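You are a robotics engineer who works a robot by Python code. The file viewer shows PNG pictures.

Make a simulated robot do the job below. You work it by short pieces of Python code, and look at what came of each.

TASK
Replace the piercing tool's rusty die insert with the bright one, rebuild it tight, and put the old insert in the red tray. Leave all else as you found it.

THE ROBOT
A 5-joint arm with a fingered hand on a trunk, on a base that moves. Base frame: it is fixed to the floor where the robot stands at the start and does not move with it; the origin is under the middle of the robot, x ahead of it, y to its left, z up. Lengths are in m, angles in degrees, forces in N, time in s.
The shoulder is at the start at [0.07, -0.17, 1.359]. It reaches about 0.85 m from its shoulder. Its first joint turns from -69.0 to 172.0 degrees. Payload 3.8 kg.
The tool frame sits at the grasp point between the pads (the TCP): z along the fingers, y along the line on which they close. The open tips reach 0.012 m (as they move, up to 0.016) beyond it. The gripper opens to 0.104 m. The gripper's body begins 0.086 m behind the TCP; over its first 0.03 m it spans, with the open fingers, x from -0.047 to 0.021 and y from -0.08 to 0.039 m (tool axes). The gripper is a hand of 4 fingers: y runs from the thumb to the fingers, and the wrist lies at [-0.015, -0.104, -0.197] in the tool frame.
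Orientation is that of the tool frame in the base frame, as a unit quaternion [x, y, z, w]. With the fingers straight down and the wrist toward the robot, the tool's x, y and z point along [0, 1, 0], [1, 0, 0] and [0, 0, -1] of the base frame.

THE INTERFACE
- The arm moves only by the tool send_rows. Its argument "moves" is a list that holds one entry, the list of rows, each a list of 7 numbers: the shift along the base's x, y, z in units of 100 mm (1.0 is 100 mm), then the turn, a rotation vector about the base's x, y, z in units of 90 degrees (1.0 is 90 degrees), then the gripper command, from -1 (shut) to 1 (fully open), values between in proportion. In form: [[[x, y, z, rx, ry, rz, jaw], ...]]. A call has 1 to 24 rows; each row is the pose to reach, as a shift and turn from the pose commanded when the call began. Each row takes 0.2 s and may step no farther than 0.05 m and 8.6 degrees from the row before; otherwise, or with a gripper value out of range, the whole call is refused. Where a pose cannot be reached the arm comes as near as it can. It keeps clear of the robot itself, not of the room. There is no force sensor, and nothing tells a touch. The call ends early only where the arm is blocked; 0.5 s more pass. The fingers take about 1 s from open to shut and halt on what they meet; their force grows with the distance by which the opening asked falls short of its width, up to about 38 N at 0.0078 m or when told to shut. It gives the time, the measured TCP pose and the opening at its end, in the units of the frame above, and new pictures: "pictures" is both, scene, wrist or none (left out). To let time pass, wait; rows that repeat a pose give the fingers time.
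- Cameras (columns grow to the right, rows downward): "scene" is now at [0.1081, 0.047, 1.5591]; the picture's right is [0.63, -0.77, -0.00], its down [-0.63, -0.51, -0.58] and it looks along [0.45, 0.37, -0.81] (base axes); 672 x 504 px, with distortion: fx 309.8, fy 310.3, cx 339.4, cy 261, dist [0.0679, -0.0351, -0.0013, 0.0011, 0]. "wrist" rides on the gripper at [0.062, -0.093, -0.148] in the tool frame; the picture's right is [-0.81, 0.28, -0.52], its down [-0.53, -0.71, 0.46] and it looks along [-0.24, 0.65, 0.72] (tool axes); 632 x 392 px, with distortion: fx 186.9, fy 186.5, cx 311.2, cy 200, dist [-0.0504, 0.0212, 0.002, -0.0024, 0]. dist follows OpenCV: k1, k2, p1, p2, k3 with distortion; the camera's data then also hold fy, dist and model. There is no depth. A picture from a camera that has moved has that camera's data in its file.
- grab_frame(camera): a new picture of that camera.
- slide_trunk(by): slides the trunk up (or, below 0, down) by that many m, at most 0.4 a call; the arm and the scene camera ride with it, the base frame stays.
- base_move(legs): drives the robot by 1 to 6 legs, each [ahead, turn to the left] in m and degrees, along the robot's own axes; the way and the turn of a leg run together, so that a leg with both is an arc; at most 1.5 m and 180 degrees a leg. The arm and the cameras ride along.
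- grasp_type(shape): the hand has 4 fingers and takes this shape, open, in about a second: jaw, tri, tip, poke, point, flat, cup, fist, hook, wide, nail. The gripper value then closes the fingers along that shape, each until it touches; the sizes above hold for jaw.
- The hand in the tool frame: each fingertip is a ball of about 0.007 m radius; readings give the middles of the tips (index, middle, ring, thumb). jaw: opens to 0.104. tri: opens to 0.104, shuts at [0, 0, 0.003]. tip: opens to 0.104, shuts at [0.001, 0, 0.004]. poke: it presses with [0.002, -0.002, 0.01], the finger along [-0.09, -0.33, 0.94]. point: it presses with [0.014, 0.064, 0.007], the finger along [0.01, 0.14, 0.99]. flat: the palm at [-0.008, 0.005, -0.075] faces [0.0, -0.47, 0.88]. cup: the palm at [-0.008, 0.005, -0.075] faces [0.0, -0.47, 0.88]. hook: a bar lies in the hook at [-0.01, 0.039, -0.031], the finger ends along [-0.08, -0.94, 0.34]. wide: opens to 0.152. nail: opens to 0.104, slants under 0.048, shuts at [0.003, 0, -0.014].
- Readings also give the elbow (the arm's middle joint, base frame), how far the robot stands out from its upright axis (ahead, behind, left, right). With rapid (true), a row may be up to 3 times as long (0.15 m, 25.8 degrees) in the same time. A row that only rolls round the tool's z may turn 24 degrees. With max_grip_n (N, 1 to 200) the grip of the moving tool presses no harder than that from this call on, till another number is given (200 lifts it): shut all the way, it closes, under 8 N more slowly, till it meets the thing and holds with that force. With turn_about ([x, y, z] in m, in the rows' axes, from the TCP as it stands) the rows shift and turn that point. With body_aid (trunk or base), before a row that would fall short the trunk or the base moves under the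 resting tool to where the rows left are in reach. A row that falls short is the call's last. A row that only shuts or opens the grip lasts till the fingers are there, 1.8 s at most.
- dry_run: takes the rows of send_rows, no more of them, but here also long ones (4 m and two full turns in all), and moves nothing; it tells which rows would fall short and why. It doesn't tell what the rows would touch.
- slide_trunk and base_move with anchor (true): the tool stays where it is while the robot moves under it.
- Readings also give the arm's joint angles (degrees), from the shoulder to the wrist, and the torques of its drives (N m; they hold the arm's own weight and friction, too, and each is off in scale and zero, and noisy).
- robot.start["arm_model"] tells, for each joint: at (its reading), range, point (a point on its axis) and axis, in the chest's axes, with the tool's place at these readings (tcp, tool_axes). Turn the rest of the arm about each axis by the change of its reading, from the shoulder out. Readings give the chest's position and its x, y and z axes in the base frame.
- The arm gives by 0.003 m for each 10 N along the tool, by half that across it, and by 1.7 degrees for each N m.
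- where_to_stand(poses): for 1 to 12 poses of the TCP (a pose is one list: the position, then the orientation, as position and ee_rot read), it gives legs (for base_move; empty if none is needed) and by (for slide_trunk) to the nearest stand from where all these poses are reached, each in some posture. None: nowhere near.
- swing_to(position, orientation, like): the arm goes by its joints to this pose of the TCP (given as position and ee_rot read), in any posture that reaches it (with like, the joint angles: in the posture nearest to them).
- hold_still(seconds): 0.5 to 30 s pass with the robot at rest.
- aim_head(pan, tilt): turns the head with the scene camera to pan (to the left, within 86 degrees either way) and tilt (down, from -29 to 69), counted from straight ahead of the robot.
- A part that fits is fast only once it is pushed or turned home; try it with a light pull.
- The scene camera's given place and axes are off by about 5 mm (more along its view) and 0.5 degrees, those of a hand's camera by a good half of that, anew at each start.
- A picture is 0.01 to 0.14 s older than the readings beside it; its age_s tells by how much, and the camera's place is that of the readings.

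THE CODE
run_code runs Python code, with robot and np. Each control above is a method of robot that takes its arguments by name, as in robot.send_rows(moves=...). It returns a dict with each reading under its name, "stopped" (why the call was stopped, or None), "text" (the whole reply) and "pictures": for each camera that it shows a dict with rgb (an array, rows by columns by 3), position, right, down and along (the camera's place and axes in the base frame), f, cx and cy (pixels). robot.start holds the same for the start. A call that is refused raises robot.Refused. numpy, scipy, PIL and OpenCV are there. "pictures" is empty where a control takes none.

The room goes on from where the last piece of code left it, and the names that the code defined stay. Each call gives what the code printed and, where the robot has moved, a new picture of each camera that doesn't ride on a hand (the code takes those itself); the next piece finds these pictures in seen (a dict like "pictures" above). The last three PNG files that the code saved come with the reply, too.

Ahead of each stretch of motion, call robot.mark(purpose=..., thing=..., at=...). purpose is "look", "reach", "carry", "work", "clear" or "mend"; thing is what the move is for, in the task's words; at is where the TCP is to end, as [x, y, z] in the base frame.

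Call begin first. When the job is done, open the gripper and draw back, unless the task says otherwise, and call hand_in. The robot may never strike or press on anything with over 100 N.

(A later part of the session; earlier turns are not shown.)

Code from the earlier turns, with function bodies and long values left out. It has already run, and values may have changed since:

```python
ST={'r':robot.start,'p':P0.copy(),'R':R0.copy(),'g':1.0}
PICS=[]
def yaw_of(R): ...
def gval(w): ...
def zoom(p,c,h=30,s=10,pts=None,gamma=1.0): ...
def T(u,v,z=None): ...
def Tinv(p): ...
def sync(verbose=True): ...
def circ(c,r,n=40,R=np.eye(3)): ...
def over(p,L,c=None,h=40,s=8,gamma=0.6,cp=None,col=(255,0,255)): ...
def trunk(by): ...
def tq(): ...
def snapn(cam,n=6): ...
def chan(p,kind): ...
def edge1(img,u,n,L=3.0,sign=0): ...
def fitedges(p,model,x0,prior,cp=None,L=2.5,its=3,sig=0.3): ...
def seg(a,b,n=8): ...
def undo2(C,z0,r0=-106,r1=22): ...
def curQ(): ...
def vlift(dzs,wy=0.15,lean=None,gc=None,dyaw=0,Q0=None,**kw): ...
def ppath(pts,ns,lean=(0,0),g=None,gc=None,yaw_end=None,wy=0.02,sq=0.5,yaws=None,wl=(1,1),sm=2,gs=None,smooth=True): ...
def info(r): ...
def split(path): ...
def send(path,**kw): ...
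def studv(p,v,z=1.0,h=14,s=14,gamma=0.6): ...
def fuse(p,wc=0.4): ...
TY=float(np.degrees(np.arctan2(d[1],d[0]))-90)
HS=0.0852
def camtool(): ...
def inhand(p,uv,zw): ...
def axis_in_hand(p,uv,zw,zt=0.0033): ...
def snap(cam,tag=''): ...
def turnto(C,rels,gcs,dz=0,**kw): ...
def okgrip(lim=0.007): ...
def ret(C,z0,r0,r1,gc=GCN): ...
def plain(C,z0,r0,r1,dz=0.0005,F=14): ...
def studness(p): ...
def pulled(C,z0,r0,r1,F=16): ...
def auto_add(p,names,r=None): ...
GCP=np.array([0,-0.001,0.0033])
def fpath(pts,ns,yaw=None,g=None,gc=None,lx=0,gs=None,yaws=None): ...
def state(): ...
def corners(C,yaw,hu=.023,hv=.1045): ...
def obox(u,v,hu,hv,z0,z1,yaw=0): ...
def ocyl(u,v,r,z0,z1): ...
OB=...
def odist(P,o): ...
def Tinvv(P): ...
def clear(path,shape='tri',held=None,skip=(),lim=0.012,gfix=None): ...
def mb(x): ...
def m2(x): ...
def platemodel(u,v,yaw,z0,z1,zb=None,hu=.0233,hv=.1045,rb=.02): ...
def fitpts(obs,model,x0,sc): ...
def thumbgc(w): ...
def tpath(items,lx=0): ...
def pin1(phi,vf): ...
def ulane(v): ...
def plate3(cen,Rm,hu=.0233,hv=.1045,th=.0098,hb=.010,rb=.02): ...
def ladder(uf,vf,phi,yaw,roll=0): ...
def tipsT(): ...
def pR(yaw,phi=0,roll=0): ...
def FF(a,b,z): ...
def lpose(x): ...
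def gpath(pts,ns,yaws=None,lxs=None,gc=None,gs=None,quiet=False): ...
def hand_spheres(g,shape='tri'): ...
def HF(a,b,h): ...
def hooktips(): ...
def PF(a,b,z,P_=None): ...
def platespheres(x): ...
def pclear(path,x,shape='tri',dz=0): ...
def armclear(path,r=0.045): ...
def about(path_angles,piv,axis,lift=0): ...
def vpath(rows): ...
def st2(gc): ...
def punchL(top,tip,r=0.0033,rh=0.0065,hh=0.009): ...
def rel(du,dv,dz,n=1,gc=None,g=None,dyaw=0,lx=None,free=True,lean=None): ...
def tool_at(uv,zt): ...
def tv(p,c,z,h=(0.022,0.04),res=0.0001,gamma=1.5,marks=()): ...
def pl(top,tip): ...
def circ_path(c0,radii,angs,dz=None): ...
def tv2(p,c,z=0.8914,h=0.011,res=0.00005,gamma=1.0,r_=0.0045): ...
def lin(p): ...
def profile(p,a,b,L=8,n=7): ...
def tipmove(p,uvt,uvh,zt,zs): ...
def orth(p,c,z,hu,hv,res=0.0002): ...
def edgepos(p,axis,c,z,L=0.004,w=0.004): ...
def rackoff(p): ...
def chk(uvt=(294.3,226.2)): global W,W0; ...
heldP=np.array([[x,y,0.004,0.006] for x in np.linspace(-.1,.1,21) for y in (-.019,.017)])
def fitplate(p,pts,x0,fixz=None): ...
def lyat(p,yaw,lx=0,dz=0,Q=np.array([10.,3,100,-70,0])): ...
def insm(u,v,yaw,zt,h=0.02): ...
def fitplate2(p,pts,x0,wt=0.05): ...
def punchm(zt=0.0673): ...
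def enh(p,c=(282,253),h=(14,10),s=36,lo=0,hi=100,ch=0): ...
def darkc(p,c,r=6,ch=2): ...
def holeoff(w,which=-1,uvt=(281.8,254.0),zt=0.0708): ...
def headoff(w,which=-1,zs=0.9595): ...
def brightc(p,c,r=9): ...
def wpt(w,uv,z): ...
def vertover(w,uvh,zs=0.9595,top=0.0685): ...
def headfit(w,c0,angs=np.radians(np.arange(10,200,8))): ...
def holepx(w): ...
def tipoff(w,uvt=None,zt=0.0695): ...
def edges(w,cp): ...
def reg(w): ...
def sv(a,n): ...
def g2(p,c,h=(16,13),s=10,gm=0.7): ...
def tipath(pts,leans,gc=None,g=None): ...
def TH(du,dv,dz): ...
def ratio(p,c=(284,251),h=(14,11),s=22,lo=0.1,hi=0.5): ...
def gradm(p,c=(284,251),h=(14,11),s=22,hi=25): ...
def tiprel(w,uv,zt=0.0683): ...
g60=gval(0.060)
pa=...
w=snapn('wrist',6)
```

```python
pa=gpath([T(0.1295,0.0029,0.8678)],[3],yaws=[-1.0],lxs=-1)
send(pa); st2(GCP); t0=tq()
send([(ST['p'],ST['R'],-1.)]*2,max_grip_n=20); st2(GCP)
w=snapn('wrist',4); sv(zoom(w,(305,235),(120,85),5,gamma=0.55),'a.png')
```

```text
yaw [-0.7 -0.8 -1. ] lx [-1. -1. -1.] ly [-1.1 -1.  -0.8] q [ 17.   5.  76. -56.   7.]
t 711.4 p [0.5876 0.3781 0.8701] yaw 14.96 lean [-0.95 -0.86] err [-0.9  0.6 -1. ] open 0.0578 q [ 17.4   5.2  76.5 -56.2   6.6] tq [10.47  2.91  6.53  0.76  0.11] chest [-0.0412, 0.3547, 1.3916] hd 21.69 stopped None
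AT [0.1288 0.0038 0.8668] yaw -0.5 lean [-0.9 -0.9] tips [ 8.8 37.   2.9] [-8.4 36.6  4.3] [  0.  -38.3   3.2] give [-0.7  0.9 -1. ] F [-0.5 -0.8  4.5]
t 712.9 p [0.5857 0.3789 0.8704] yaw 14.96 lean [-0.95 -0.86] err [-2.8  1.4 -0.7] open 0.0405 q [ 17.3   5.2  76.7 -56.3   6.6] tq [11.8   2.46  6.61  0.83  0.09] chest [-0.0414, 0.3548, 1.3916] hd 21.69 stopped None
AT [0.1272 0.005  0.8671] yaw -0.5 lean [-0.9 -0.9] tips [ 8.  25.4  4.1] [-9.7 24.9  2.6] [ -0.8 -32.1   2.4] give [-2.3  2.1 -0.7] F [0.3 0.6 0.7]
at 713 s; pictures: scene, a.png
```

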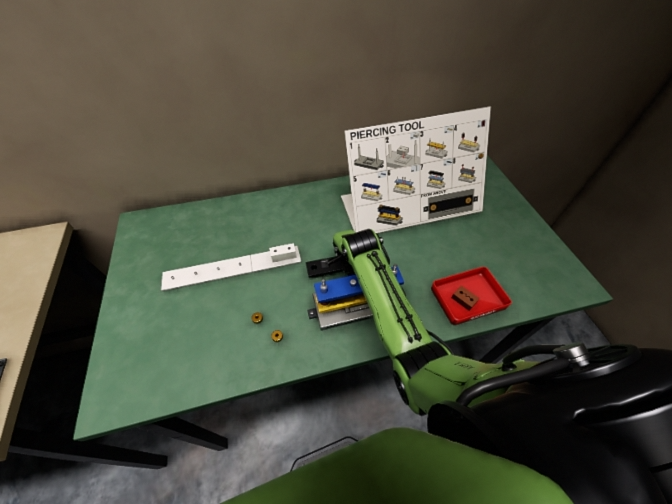

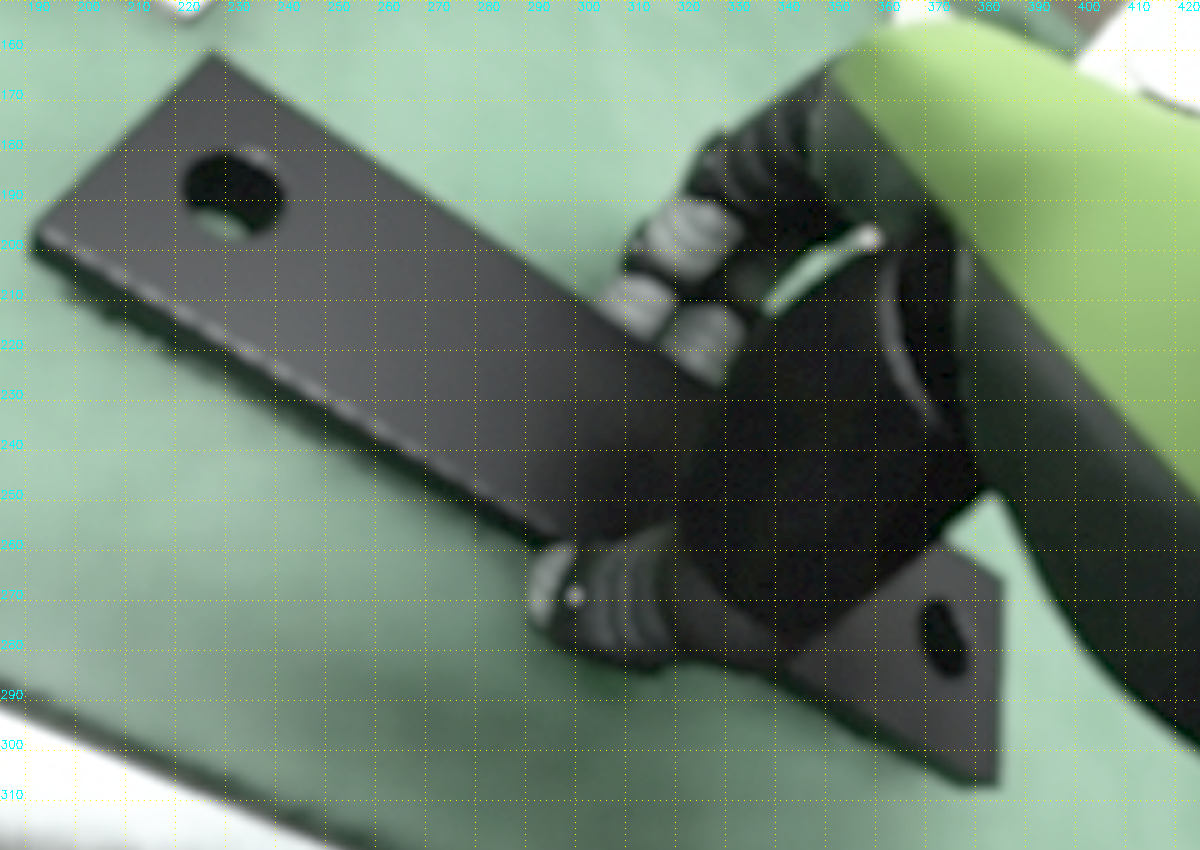

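```python
robot.mark(purpose="carry",thing="black top plate",at=[float(x) for x in T(0.003,0.0,0.98)])
pa=gpath([T(0.1295,0.0029,0.889)],[3],yaws=[-0.8],lxs=-1)
send(pa,max_grip_n=20); st2(GCP); print(ST['r']['opening'] if 'opening' in ST['r'] else '')
w=snapn('wrist',6); sv(zoom(w,(305,235),(120,85),5,gamma=0.55),'a.png')
sv(np.hstack([zoom(w,(222,187),(36,32),9,gamma=0.55),zoom(w,(372,284),(22,32),9,gamma=0.45)]),'b.png')
```

```text
yaw [-0.9 -0.9 -0.8] lx [-1. -1. -1.] ly [-0.9 -1.  -1.1] q [ 17.   6.  81. -61.   7.]
t 714.4 p [0.5881 0.377  0.8905] yaw 14.71 lean [-0.84 -1.09] err [-0.4 -0.5 -1.8] open 0.0371 q [ 17.2   5.6  81.  -60.7   6.8] tq [15.64  3.77 10.31  1.87  0.21] chest [-0.0382, 0.3555, 1.3901] hd 21.69 stopped None
AT [0.129  0.0026 0.8872] yaw -0.8 lean [-0.8 -1.1] tips [ 8.8 24.8  4.5] [-9.4 24.6  3.2] [ -0.8 -32.1   2.4] give [-0.5 -0.4 -1.8] F [ 0.7 -0.3  9.4]
0.0371
at 714 s; pictures: scene, a.png, b.png
```

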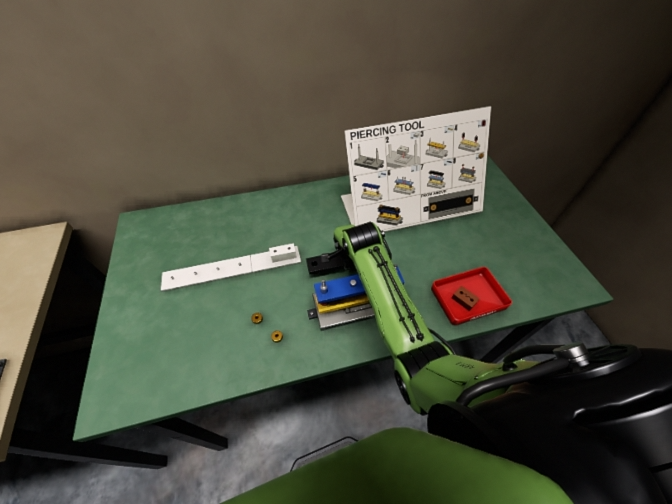

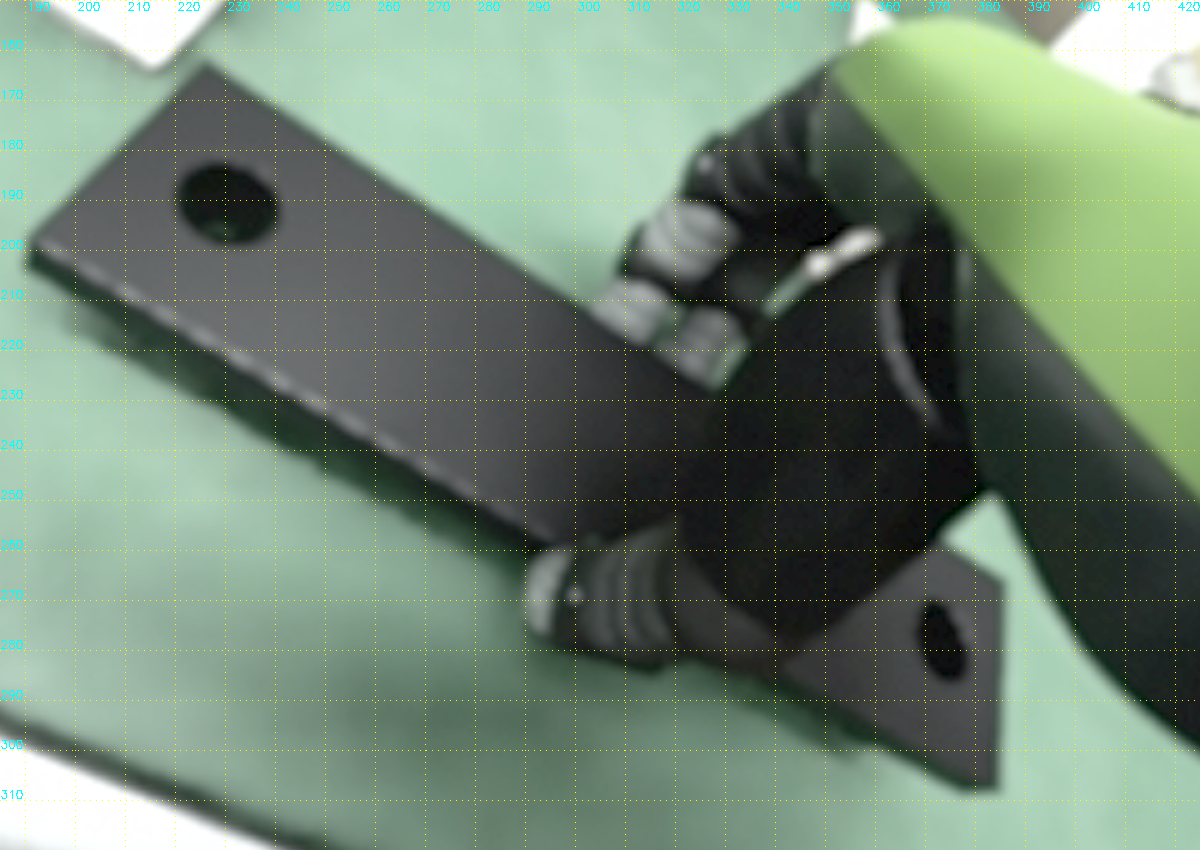

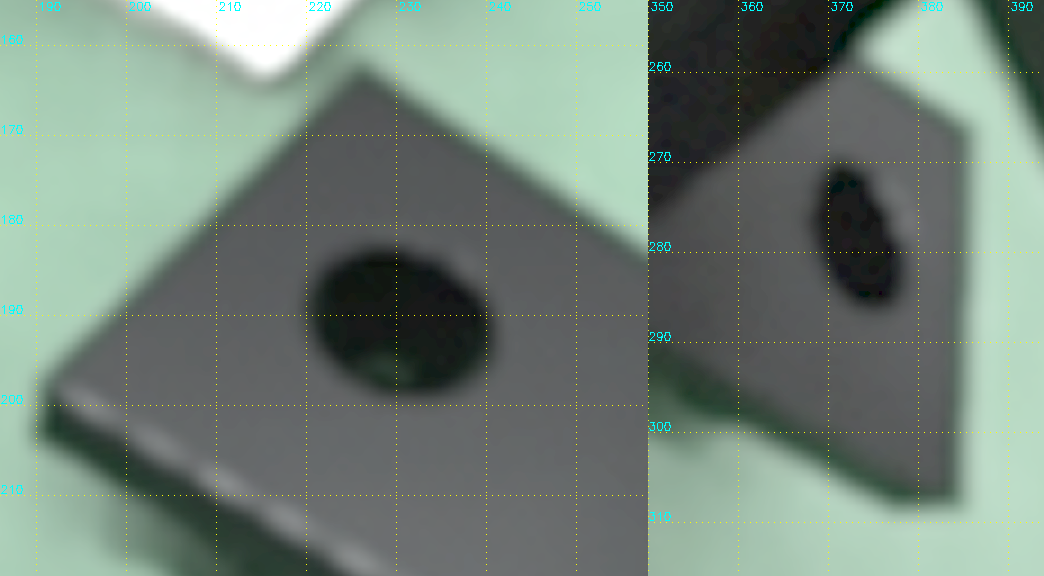

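```python
x=fitplate2(w,[((230.7,190.6),(0,HS,0)),((373.1,278.2),(0,-HS,0)),((226,162),(.0235,.1045,0)),((190.8,198),(-.0235,.1045,0)),((384.7,308.5),(-.0235,-.1045,0)),((385.8,266),(.0235,-.1045,0))],[0.1275,0.004,0.8945,-0.5,0])
P,R=w['tcp']; Cp=T(x[0],x[1],x[2]); Rp=pR(x[3],x[4],0)
hLt=R.T@(Cp+Rp@[0,HS,0]-P); hRt=R.T@(Cp+Rp@[0,-HS,0]-P); print(hLt,hRt,(hLt+hRt)/2)
GPB=(hLt+hRt)/2
del OB['black']
pa=gpath([T(0.125,0.002,0.96),T(0.10,0.001,1.015),T(0.06,0.0,1.033),T(0.0035,-0.0005,1.033),T(0.0035,-0.0005,1.023)],[3,3,2,3,1],yaws=[-0.8,-0.6,-0.5,-0.4,-0.4],lxs=-1)
clear(pa,held=heldP,gfix=gval(0.045),lim=0.025); armclear(pa); print(heldP.min(0),heldP.max(0))
for p,R,g in pa[-2:]: print(Tinv(p+R@hLt).round(4),Tinv(p+R@hRt).round(4))
```

```text
[ 0.1262  0.0021  0.8935 -1.2114 -0.4036] [ 0.1  0.4  0.1  0.1  0.2  0.1 -0.3 -0.3  0.1 -0.3 -0.1  0.2 -0. ]
  hole [0.128  0.0872 0.8929]
  hole [ 0.1244 -0.0831  0.8941]
[ 0.0845 -0.0031 -0.0041] [-0.0858 -0.0043 -0.0021] [-0.0007 -0.0037 -0.0031]
yaw [-0.8 -0.8 -0.8 -0.7 -0.7 -0.6 -0.6 -0.5 -0.5 -0.4 -0.4 -0.4] lx [-1. -1. -1. -1. -1. -1. -1. -1. -1. -1. -1. -1.] ly [-1.4 -1.7 -1.9 -2.2 -2.4 -2.7 -2.8 -3.  -3.  -3.  -2.9 -2.8] q [  5.   7. 127. -94.   8.]
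clearances mm: {'studL/HELD': (np.float64(12.0), 11), 'studR/HELD': (np.float64(19.7), 11)}
forearm (np.float64(0.0825), 'studR', 0)
[-0.1   -0.019  0.004  0.006] [0.1   0.017 0.004 0.006]
[0.002  0.0843 1.0361] [-0.0006 -0.0859  1.0426]
[0.0019 0.0843 1.0263] [-0.0006 -0.086   1.0324]
at 714 s; pictures: none, as the robot has not moved
```

```python
trunk(0.094); sync(); st2(GCP)
pa=gpath([T(0.115,0.002,1.012),T(0.075,0.0,1.033),T(0.02,-0.0003,1.033),T(0.003,-0.0003,1.023)],[2,2,2,2],yaws=[-0.8,-0.6,-0.3,0.3],lxs=-1)
clear(pa,held=heldP,gfix=gval(0.045),lim=0.025); armclear(pa)
for p,R,g in pa[-2:]: print(Tinv(p+R@hLt).round(4),Tinv(p+R@hRt).round(4))
w=snapn('wrist',4); sv(np.hstack([zoom(w,(222,187),(36,32),9,gamma=0.55),zoom(w,(372,284),(22,32),9,gamma=0.45)]),'b.png')
```

```text
t 716.1 p [0.5881 0.3764 0.9844] yaw 14.71 lean [-0.84 -1.09] err [-0.4 -1.1 -1.9] open 0.0364 q [ 17.    5.6  81.2 -60.7   6.8] tq [16.21  3.84 10.83  1.69  0.19] chest [-0.038, 0.3543, 1.4835] hd 21.69 stopped None
sync shift [-0.9 -0.8 -1. ] spread [0.3 0.5 0.6] meas-cmd [ 0.5 -0.3 -0.9] rot [0.01 0.17 0.01]
AT [0.1288 0.002  0.9811] yaw -0.8 lean [-0.8 -1.1] tips [ 8.8 24.8  4.5] [-9.4 24.6  3.2] [ -1.  -31.7   2.7] give [ 0.4 -0.4 -0.9] F [-1.3 -1.1 12.1]
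yaw [-0.8 -0.8 -0.7 -0.6 -0.5 -0.3 -0.   0.3] lx [-1. -1. -1. -1. -1. -1. -1. -1.] ly [-1.3 -1.5 -1.7 -1.9 -1.9 -1.8 -1.8 -1.9] q [ -3.   7. 114. -74.   8.]
clearances mm: {'studL/HELD': (np.float64(14.1), 7), 'studR/HELD': (np.float64(18.4), 7)}
forearm (np.float64(0.1585), 'studR', 0)
[0.0093 0.0844 1.0327] [ 0.0081 -0.0859  1.036 ]
[0.0004 0.0844 1.0276] [-0.     -0.0859  1.0311]
at 716 s; pictures: scene, b.png
```

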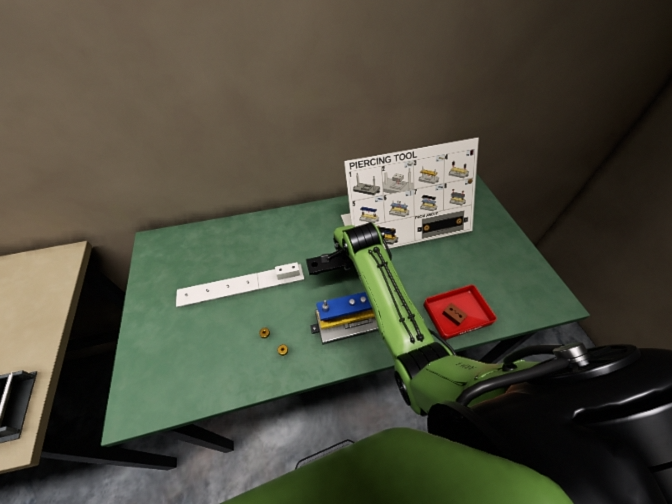

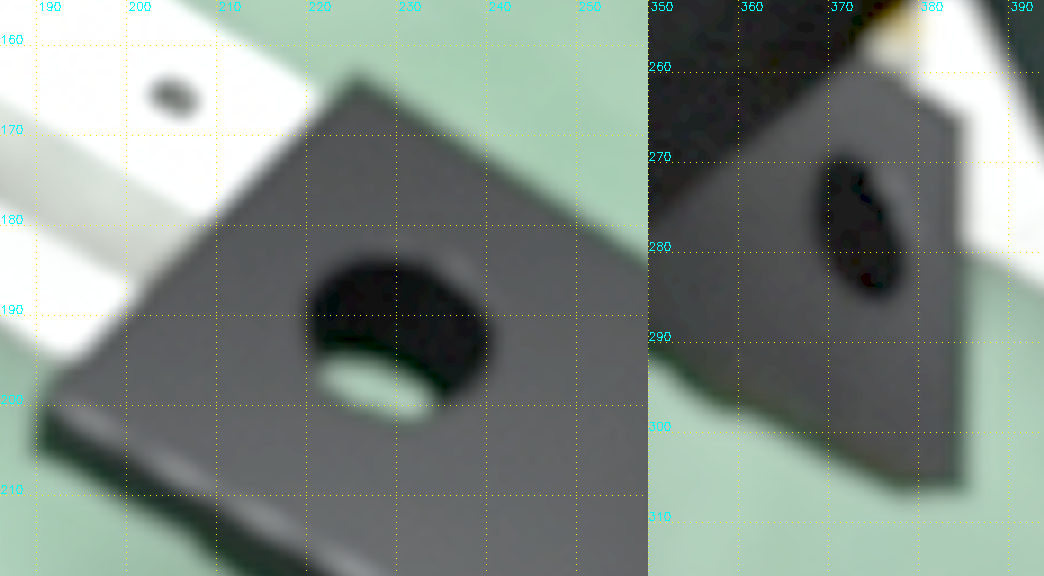

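```python
def holes_in_hand(w,uL,uR,z0):
    P,R=w['tcp']; c=Tinv(P+R@GPB); x=fitplate2(w,[(uL,(0,HS,0)),(uR,(0,-HS,0))]+z0,[c[0],c[1],c[2],yaw_of(R)-TY,0]); Cp=T(x[0],x[1],x[2]); Rp=pR(x[3],x[4],0)
    return R.T@(Cp+Rp@[0,HS,0]-P),R.T@(Cp+Rp@[0,-HS,0]-P)
hLt,hRt=holes_in_hand(w,(230.4,191.8),(373.3,277.1),[((225.6,163),(.0235,.1045,0)),((190.6,199.3),(-.0235,.1045,0)),((385.3,307),(-.0235,-.1045,0)),((385.6,264.6),(.0235,-.1045,0))]); print(hLt,hRt)
pa=gpath([T(0.115,0.002,1.012),T(0.075,0.0,1.034),T(0.02,0.0,1.035),T(0.003,0.0003,1.025)],[2,2,3,2],yaws=[-0.8,-0.6,-0.5,-0.4],lxs=-1)
for p,R,g in pa[-2:]: print(Tinv(p+R@hLt).round(4),Tinv(p+R@hRt).round(4))
send(pa,max_grip_n=20); st2(GCP)
w=snapn('wrist',6); sv(zoom(w,(295,245),(120,95),5,gamma=0.6),'a.png')
sv(np.hstack([zoom(w,(222,197),(36,40),9,gamma=0.55),zoom(w,(368,284),(26,40),9,gamma=0.45)]),'b.png')
```

```text
[ 0.1255  0.0013  0.9864 -0.5473 -0.6639] [ 0.1  0.1  0.1  0.   0.   0.1 -0.2 -0.1 -0.2 -0.3  0.2  0.3 -0. ]
  hole [0.1263 0.0865 0.9855]
  hole [ 0.1247 -0.0839  0.9874]
[ 0.0844 -0.0046 -0.0027] [-0.086  -0.0038 -0.0015]
yaw [-0.8 -0.8 -0.7 -0.6 -0.6 -0.5 -0.5 -0.5 -0.4] lx [-1. -1. -1. -1. -1. -1. -1. -1. -1.] ly [-1.3 -1.5 -1.7 -1.9 -1.8 -1.7 -1.6 -1.5 -1.3] q [ -3.   7. 115. -74.   9.]
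[0.0085 0.0847 1.0338] [ 0.0079 -0.0857  1.0369]
[-0.0001  0.0848  1.029 ] [-0.0005 -0.0855  1.0317]
t 719.1 p [0.4659 0.3407 1.0296] yaw 15.12 lean [-0.88 -1.34] err [-1.4 -0.5  1.3] open 0.0359 q [ -2.6   6.7 114.9 -74.8   8.5] tq [10.07  3.21 10.03  1.75  0.11] chest [-0.0395, 0.3557, 1.485] hd 21.69 stopped None
AT [0.0015 0.0002 1.0263] yaw -0.4 lean [-0.9 -1.3] tips [ 8.8 24.8  4.5] [-9.4 24.6  3.2] [ -1.  -31.7   2.7] give [-1.5 -0.1  1.3] F [-2.1 -0.7  8.3]
at 719 s; pictures: scene, a.png, b.png
```

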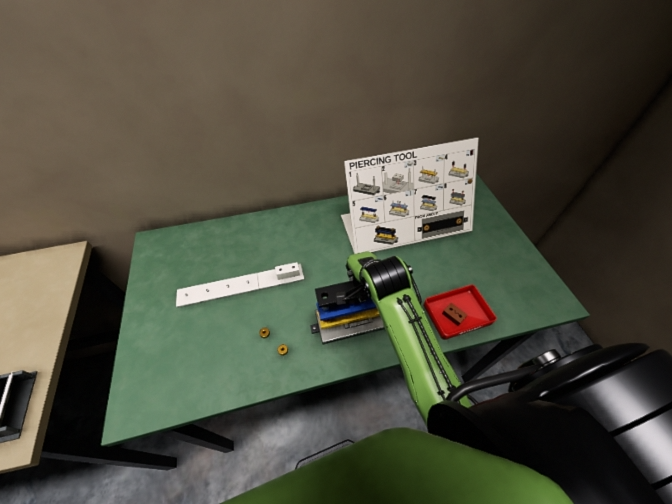

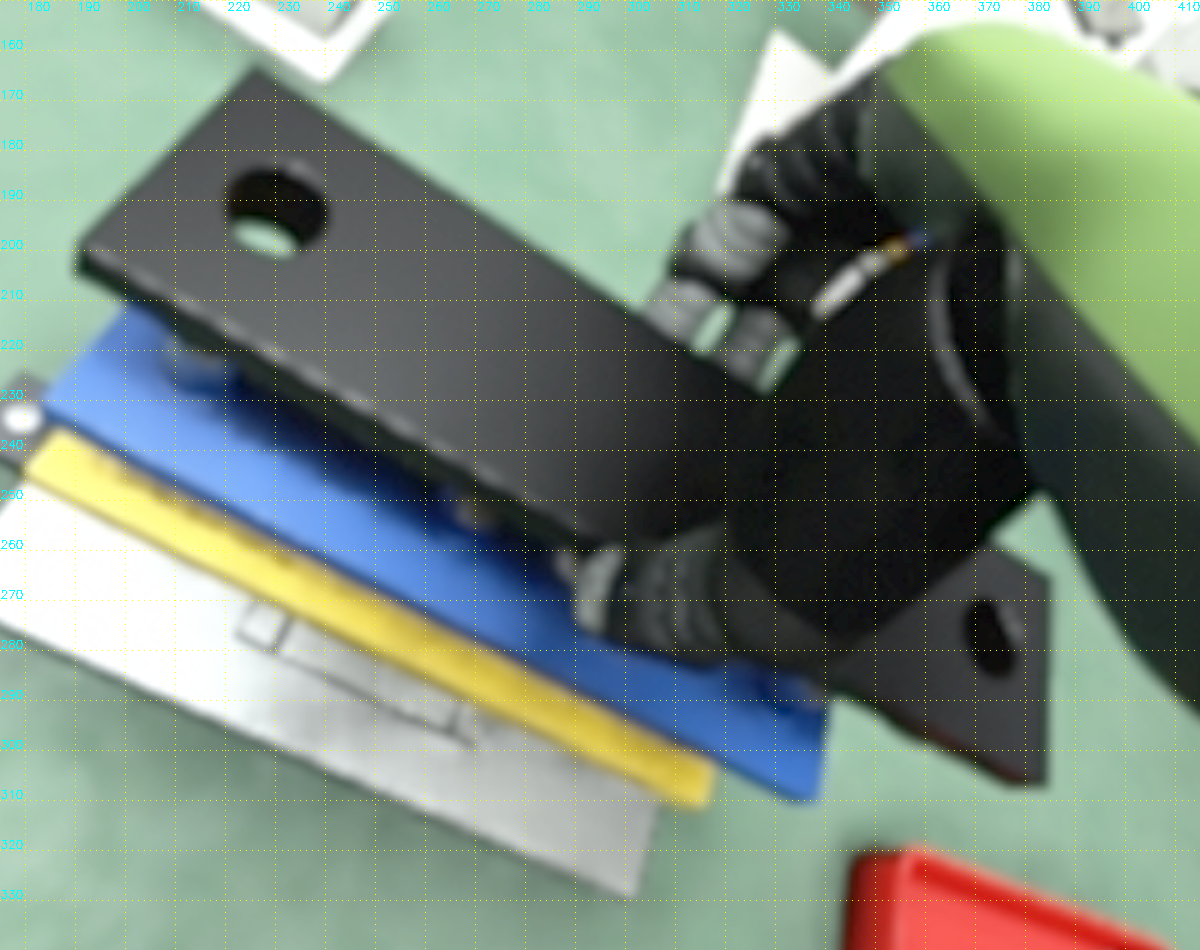

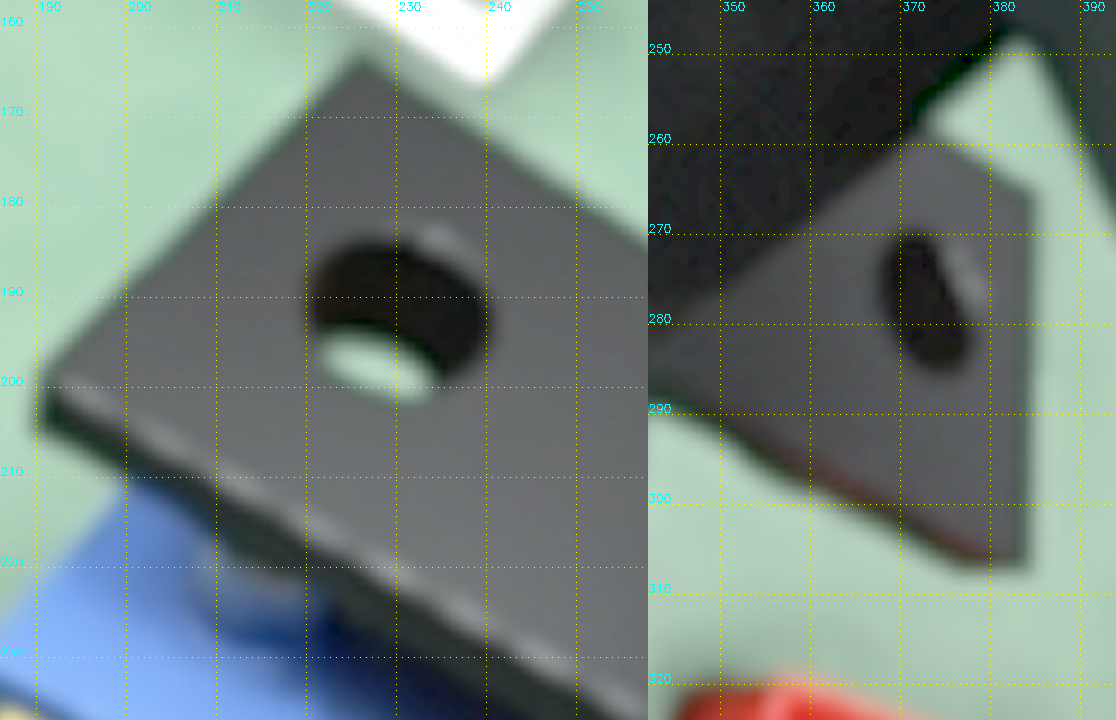

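```python
hLt,hRt=holes_in_hand(w,(230.4,192.3),(372.7,277.7),[((226,163.3),(.0235,.1045,0)),((190.6,199.3),(-.0235,.1045,0)),((384.2,307.3),(-.0235,-.1045,0)),((385,265.6),(.0235,-.1045,0))]); print(hLt,hRt)
sv(over(w,platemodel(0,0,-0.4,0.945,0.9597)+[circ(T(0.0005,0.0852,0.9597),0.008),circ(T(-0.0007,-0.0852,0.9597),0.008)],c=(262,262),h=(90,62),s=7),'a.png')
for i in (274,275,277,278,279):
    p=PICS[i]; print(i,Tinv(p['tcp'][0]+p['tcp'][1]@GCP).round(4))
```

```text
[-0.0004 -0.0005  1.03   -0.3035 -0.6582] [ 0.2 -0.1 -0.1  0.1 -0.2  0.1 -0.  -0.   0.  -0.   0.  -0.  -0. ]
  hole [0.0001 0.0847 1.029 ]
  hole [-0.0008 -0.0857  1.031 ]
[ 0.0844 -0.003  -0.0015] [-0.086  -0.0027  0.0006]
274 [0.0021 0.0001 1.0195]
275 [ 0.0023 -0.0001  0.9938]
277 [ 0.0025 -0.0018  0.9782]
278 [ 0.0034 -0.0013  0.9707]
279 [ 0.0016 -0.0021  0.9553]
at 719 s; pictures: a.png
```

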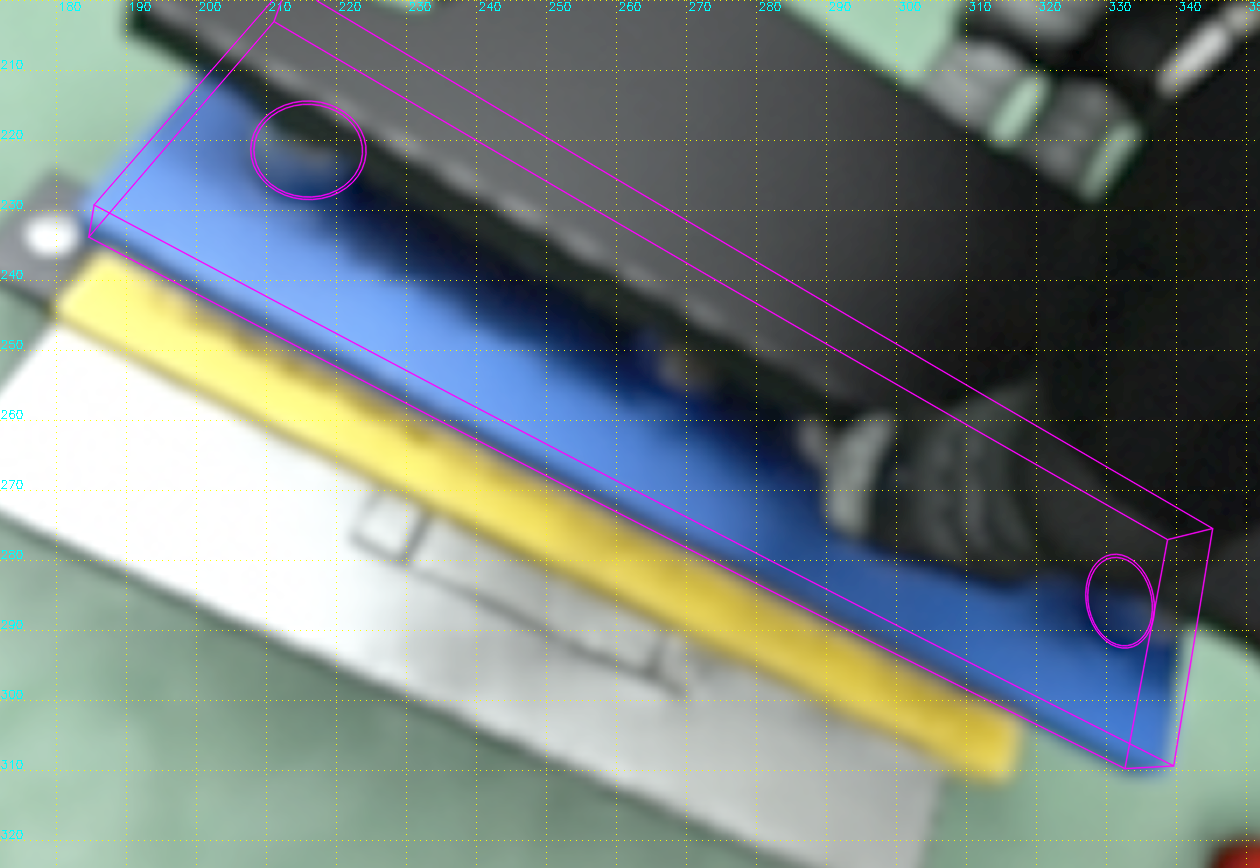

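```python
pa=gpath([T(0.003,0.0011,0.998)],[4],yaws=[-0.4],lxs=-1)
send(pa,max_grip_n=20); st2(GCP)
w=snapn('wrist',6)
P,R=w['tcp']; print(Tinv(P+R@hLt).round(4),Tinv(P+R@hRt).round(4))
sv(np.hstack([zoom(w,(222,197),(36,40),9,gamma=0.55),zoom(w,(368,284),(26,40),9,gamma=0.45)]),'b.png')
sv(over(w,platemodel(0,0,-0.4,0.945,0.9597),c=(275,250),h=(110,80),s=5),'a.png')
```

```text
yaw [-0.4 -0.4 -0.4 -0.4] lx [-1. -1. -1. -1.] ly [-1.2 -1.1 -1.  -0.9] q [ -4.   6. 110. -69.   9.]
t 720.4 p [0.4664 0.3417 1.0014] yaw 15.12 lean [-0.95 -0.86] err [-0.7 -0.2  0.1] open 0.0359 q [ -3.9   6.3 110.4 -68.9   8.7] tq [ 9.39  2.77 10.88  1.8   0.2 ] chest [-0.0396, 0.3556, 1.4851] hd 21.69 stopped None
AT [0.0023 0.0011 0.9981] yaw -0.4 lean [-0.9 -0.9] tips [ 8.8 24.8  4.5] [-9.4 24.6  3.2] [ -1.  -31.7   2.7] give [-0.7 -0.   0.1] F [-4.6  0.1 10.9]
[0.0008 0.0855 1.0015] [-0.0001 -0.0849  1.0021]
at 720 s; pictures: scene, b.png, a.png
```

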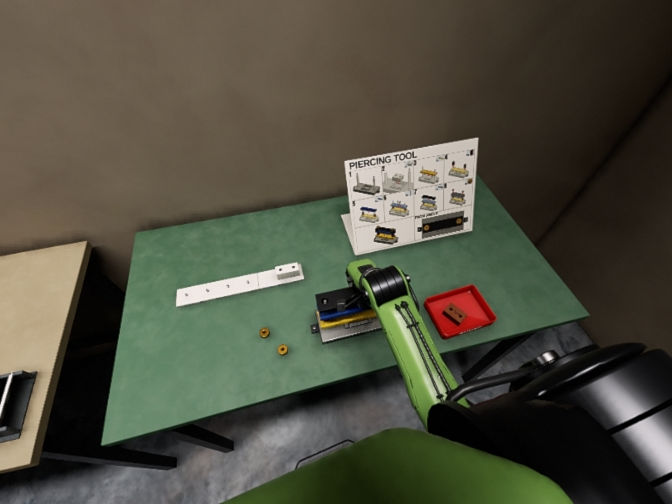

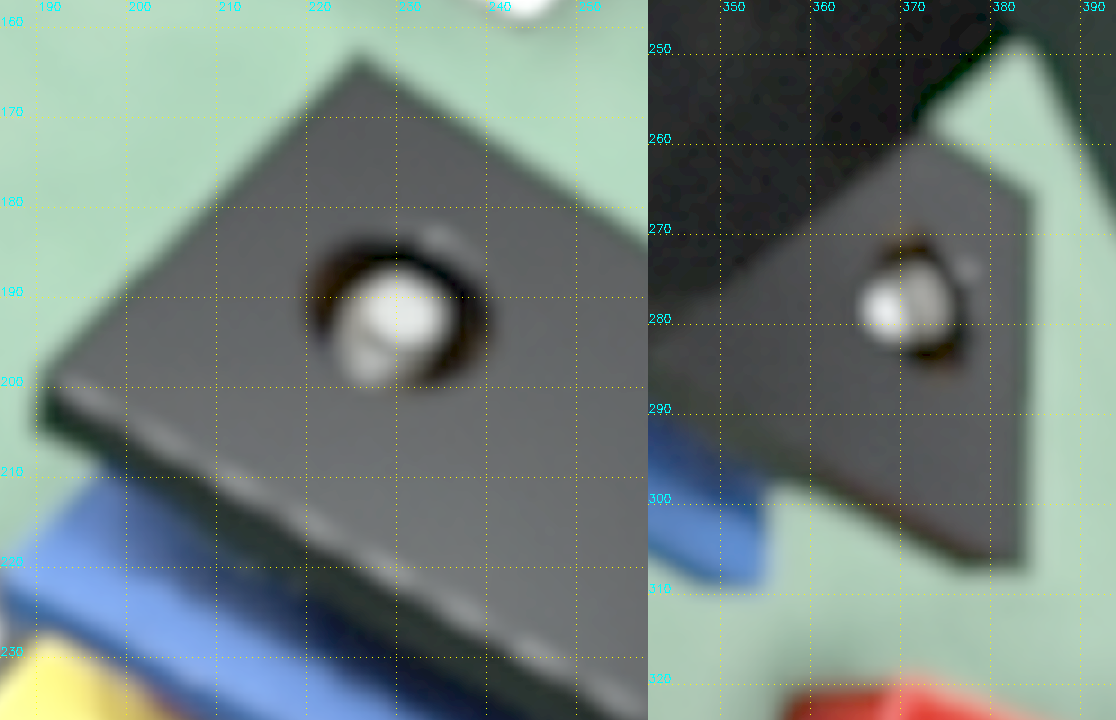

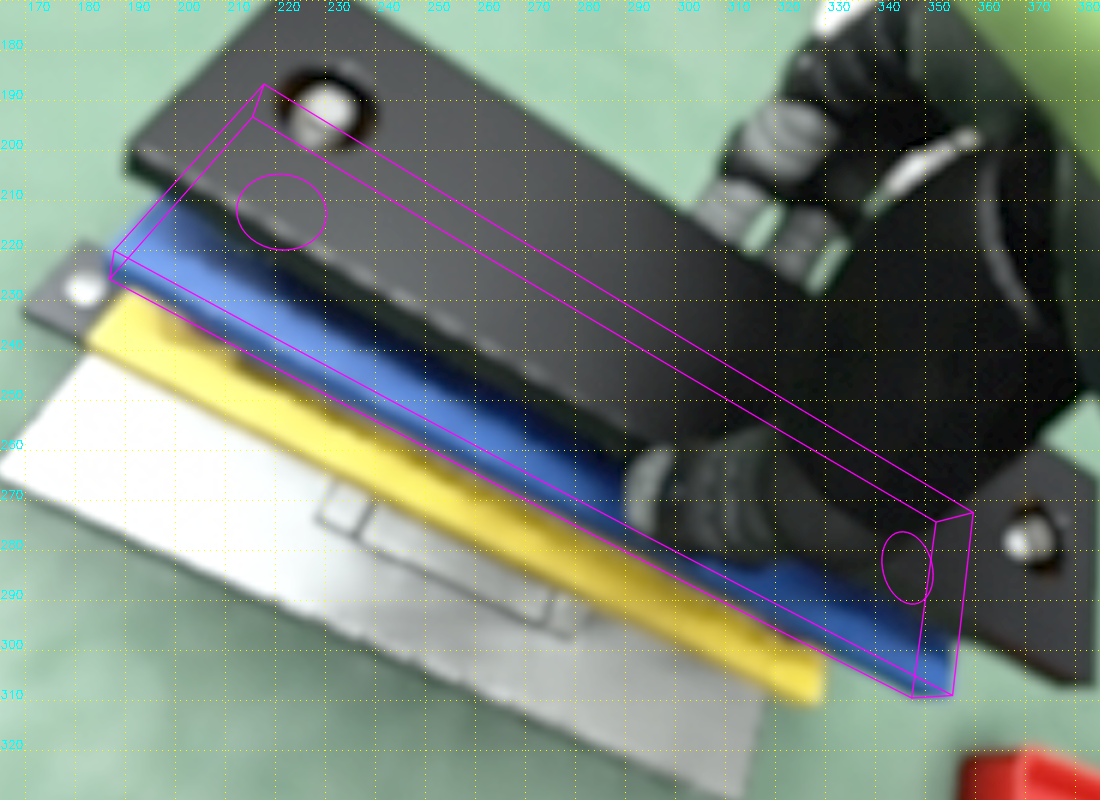

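```python
pa=gpath([T(0.0028,0.0011,0.985)],[3],yaws=[-0.4],lxs=-1)
send(pa,max_grip_n=20); st2(GCP)
w=snapn('wrist',4)
sv(np.hstack([zoom(w,(222,197),(36,40),9,gamma=0.55),zoom(w,(368,284),(26,40),9,gamma=0.45)]),'b.png')
```

```text
yaw [-0.4 -0.4 -0.4] lx [-1. -1. -1.] ly [-0.8 -0.8 -0.7] q [ -4.   6. 108. -66.   9.]
t 721.4 p [0.466 0.341 0.987] yaw 15.21 lean [-0.97 -0.7 ] err [-0.9 -0.9 -1.3] open 0.0359 q [ -4.    6.1 107.7 -66.2   8.6] tq [10.23  3.93 10.41  2.31  0.24] chest [-0.0399, 0.3543, 1.484] hd 21.69 stopped None
AT [0.0017 0.0005 0.9837] yaw -0.3 lean [-1.  -0.7] tips [ 8.8 24.8  4.5] [-9.4 24.6  3.2] [ -1.  -31.7   2.7] give [-1.1 -0.6 -1.3] F [ 0.  -0.2  8.3]
at 721 s; pictures: scene, b.png
```

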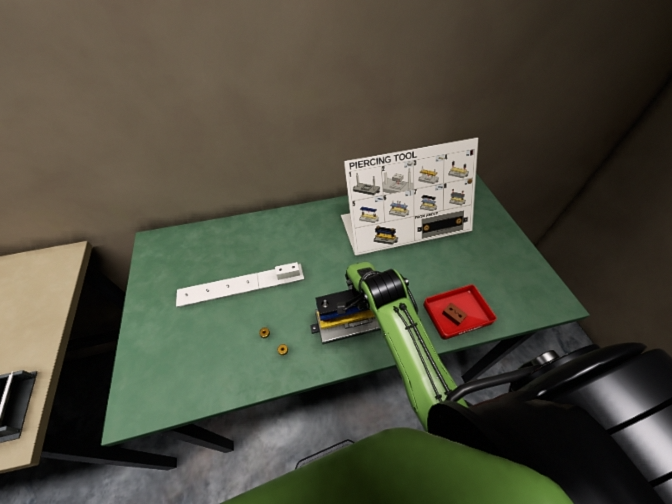

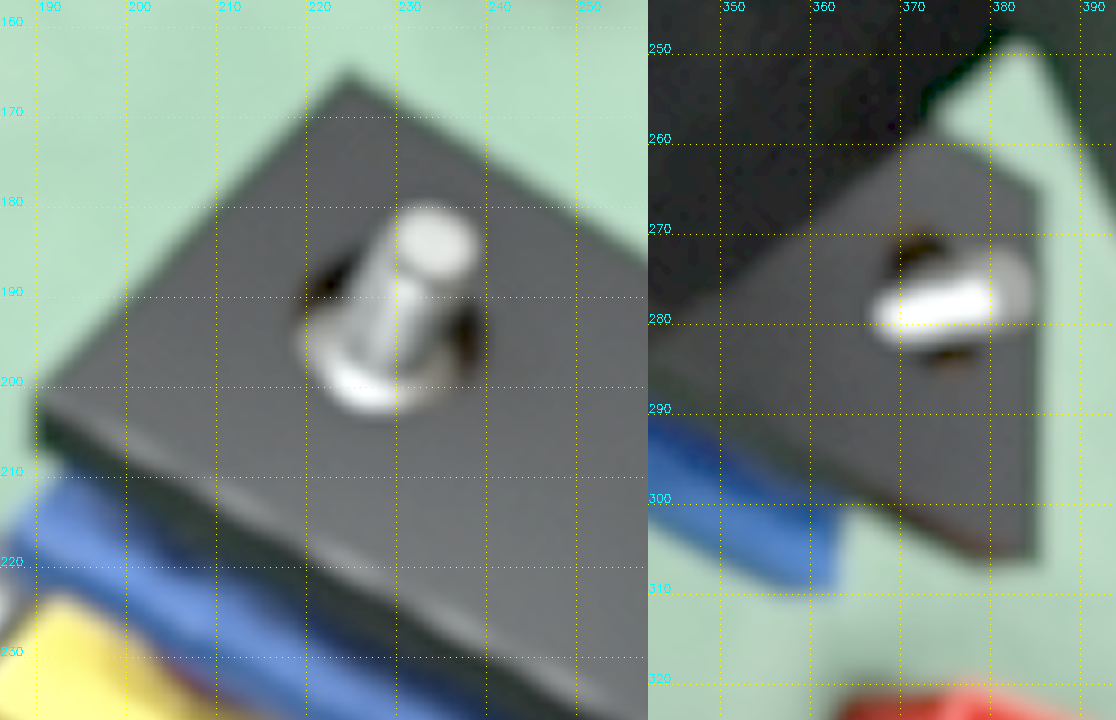

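```python
pa=gpath([T(0.0028,0.0011,0.9755)],[3],yaws=[-0.4],lxs=-1)
send(pa,max_grip_n=20); st2(GCP)
w=snapn('wrist',4)
sv(np.hstack([zoom(w,(222,197),(36,40),9,gamma=0.55),zoom(w,(372,284),(26,40),9,gamma=0.45)]),'b.png')
```

```text
yaw [-0.4 -0.4 -0.4] lx [-1. -1. -1.] ly [-0.7 -0.7 -0.6] q [ -4.   6. 106. -64.   9.]
t 722.2 p [0.4679 0.3419 0.981 ] yaw 15.28 lean [-1.11 -0.88] err [1.  0.  2.2] open 0.0359 q [ -4.2   6.1 106.5 -64.6   8.6] tq [8.81 3.38 9.17 1.69 0.2 ] chest [-0.0399, 0.3553, 1.4839] hd 21.69 stopped None
AT [0.0038 0.0009 0.9777] yaw -0.2 lean [-1.1 -0.9] tips [ 8.8 24.8  4.5] [-9.4 24.6  3.2] [ -1.  -31.7   2.7] give [ 1.  -0.2  2.2] F [-1.8 -0.2  6. ]
at 722 s; pictures: scene, b.png
```

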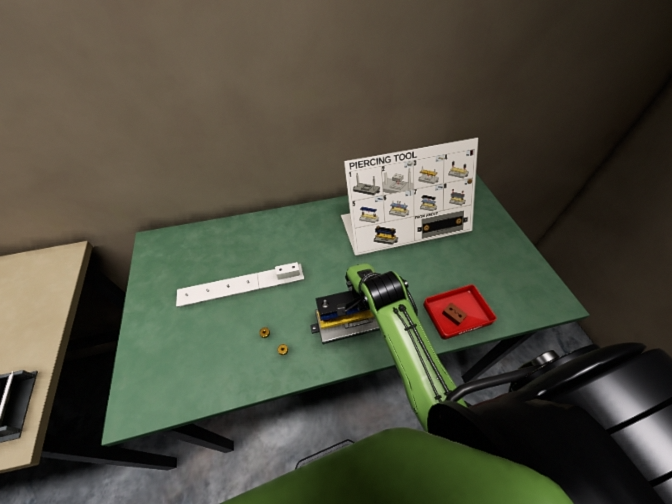

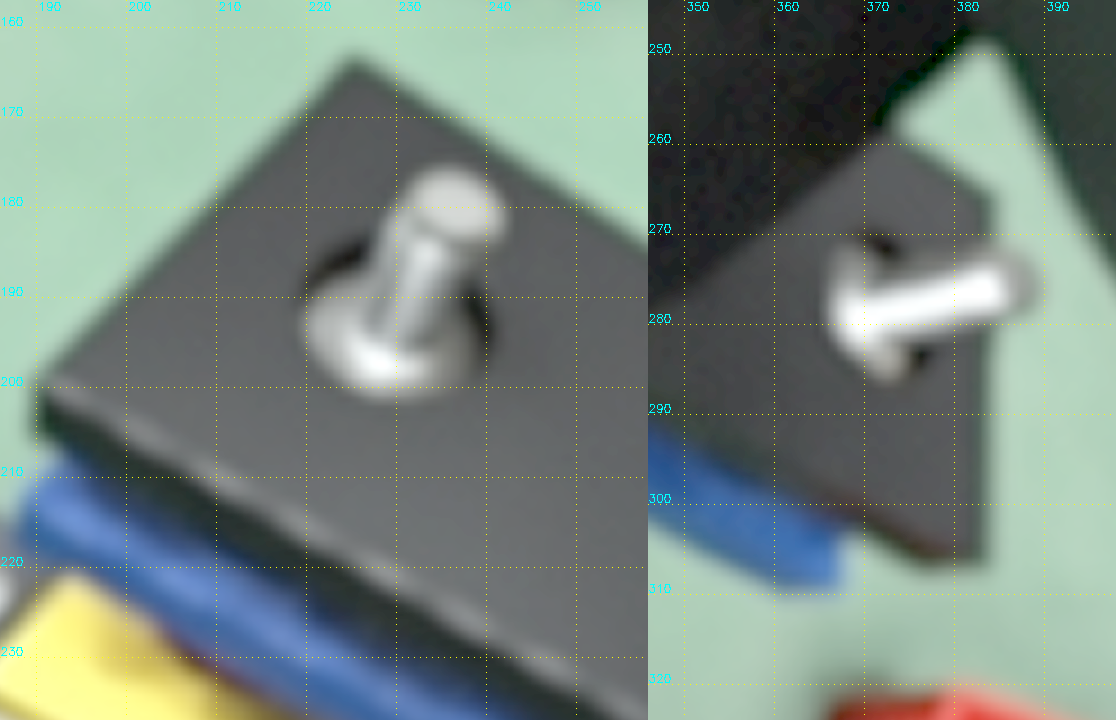

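```python
pa=gpath([T(0.0028,0.0011,0.9738)],[1],yaws=[-0.4],lxs=-1)
send(pa,max_grip_n=20); st2(GCP)
robot.mark(purpose="clear",thing="black top plate",at=[float(x) for x in T(0.003,0.001,1.03)])
send([(ST['p'],ST['R'],g60)])
pa=gpath([T(0.0015,0.0011,1.025)],[2],yaws=[-0.4],lxs=-1)
send(pa); st2(GCP)
w=snapn('wrist',6); s=snapn('scene',6)
sv(over(w,platemodel(0,0,-0.4,0.969,0.981)+platemodel(0,0,-0.4,0.945,0.9597)[:-2],c=(280,245),h=(110,80),s=5),'a.png')
sv(zoom(w,(280,245),(110,80),5,gamma=0.6),'b.png')
```

```text
yaw [-0.4] lx [-1.] ly [-0.6] q [ -4.   6. 106. -64.   9.]
t 722.8 p [0.468  0.3421 0.9807] yaw 15.28 lean [-0.97 -0.7 ] err [1.1 0.2 3.6] open 0.0359 q [ -4.1   6.  106.3 -64.6   8.5] tq [7.56 1.59 7.88 1.56 0.11] chest [-0.0403, 0.3551, 1.4839] hd 21.69 stopped None
AT [0.0039 0.001  0.9774] yaw -0.2 lean [-1.  -0.7] tips [ 9.3 23.3  3.2] [-9.4 24.6  3.2] [ -0.7 -32.5   2.5] give [ 1.1 -0.1  3.6] F [-1.7  2.1  1.9]
t 724.7 p [0.4681 0.342  0.9775] yaw 15.28 lean [-0.97 -0.7 ] err [1.2 0.1 0.4] open 0.0605 q [ -4.1   6.1 105.8 -64.1   8.6] tq [5.47 3.8  5.85 0.74 0.1 ] chest [-0.04, 0.3556, 1.4838] hd 21.69 stopped None
yaw [-0.4 -0.4] lx [-1. -1.] ly [-0.9 -1.2] q [ -3.   7. 115. -74.   9.]
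t 725.6 p [0.4672 0.3406 1.0294] yaw 15.29 lean [-0.95 -1.44] err [ 1.6 -0.9  1.1] open 0.0605 q [ -2.6   6.8 114.9 -74.8   8.6] tq [5.58 2.46 6.26 0.63 0.02] chest [-0.0399, 0.3555, 1.4838] hd 21.69 stopped None
AT [ 0.0027 -0.0002  1.0261] yaw -0.2 lean [-1.  -1.4] tips [ 9.2 37.4  4.6] [-8.7 37.7  4.4] [  0.2 -38.    2.8] give [ 1.3 -1.3  1.1] F [-2.9 -0.2 -1.7]
at 726 s; pictures: scene, a.png, b.png
```

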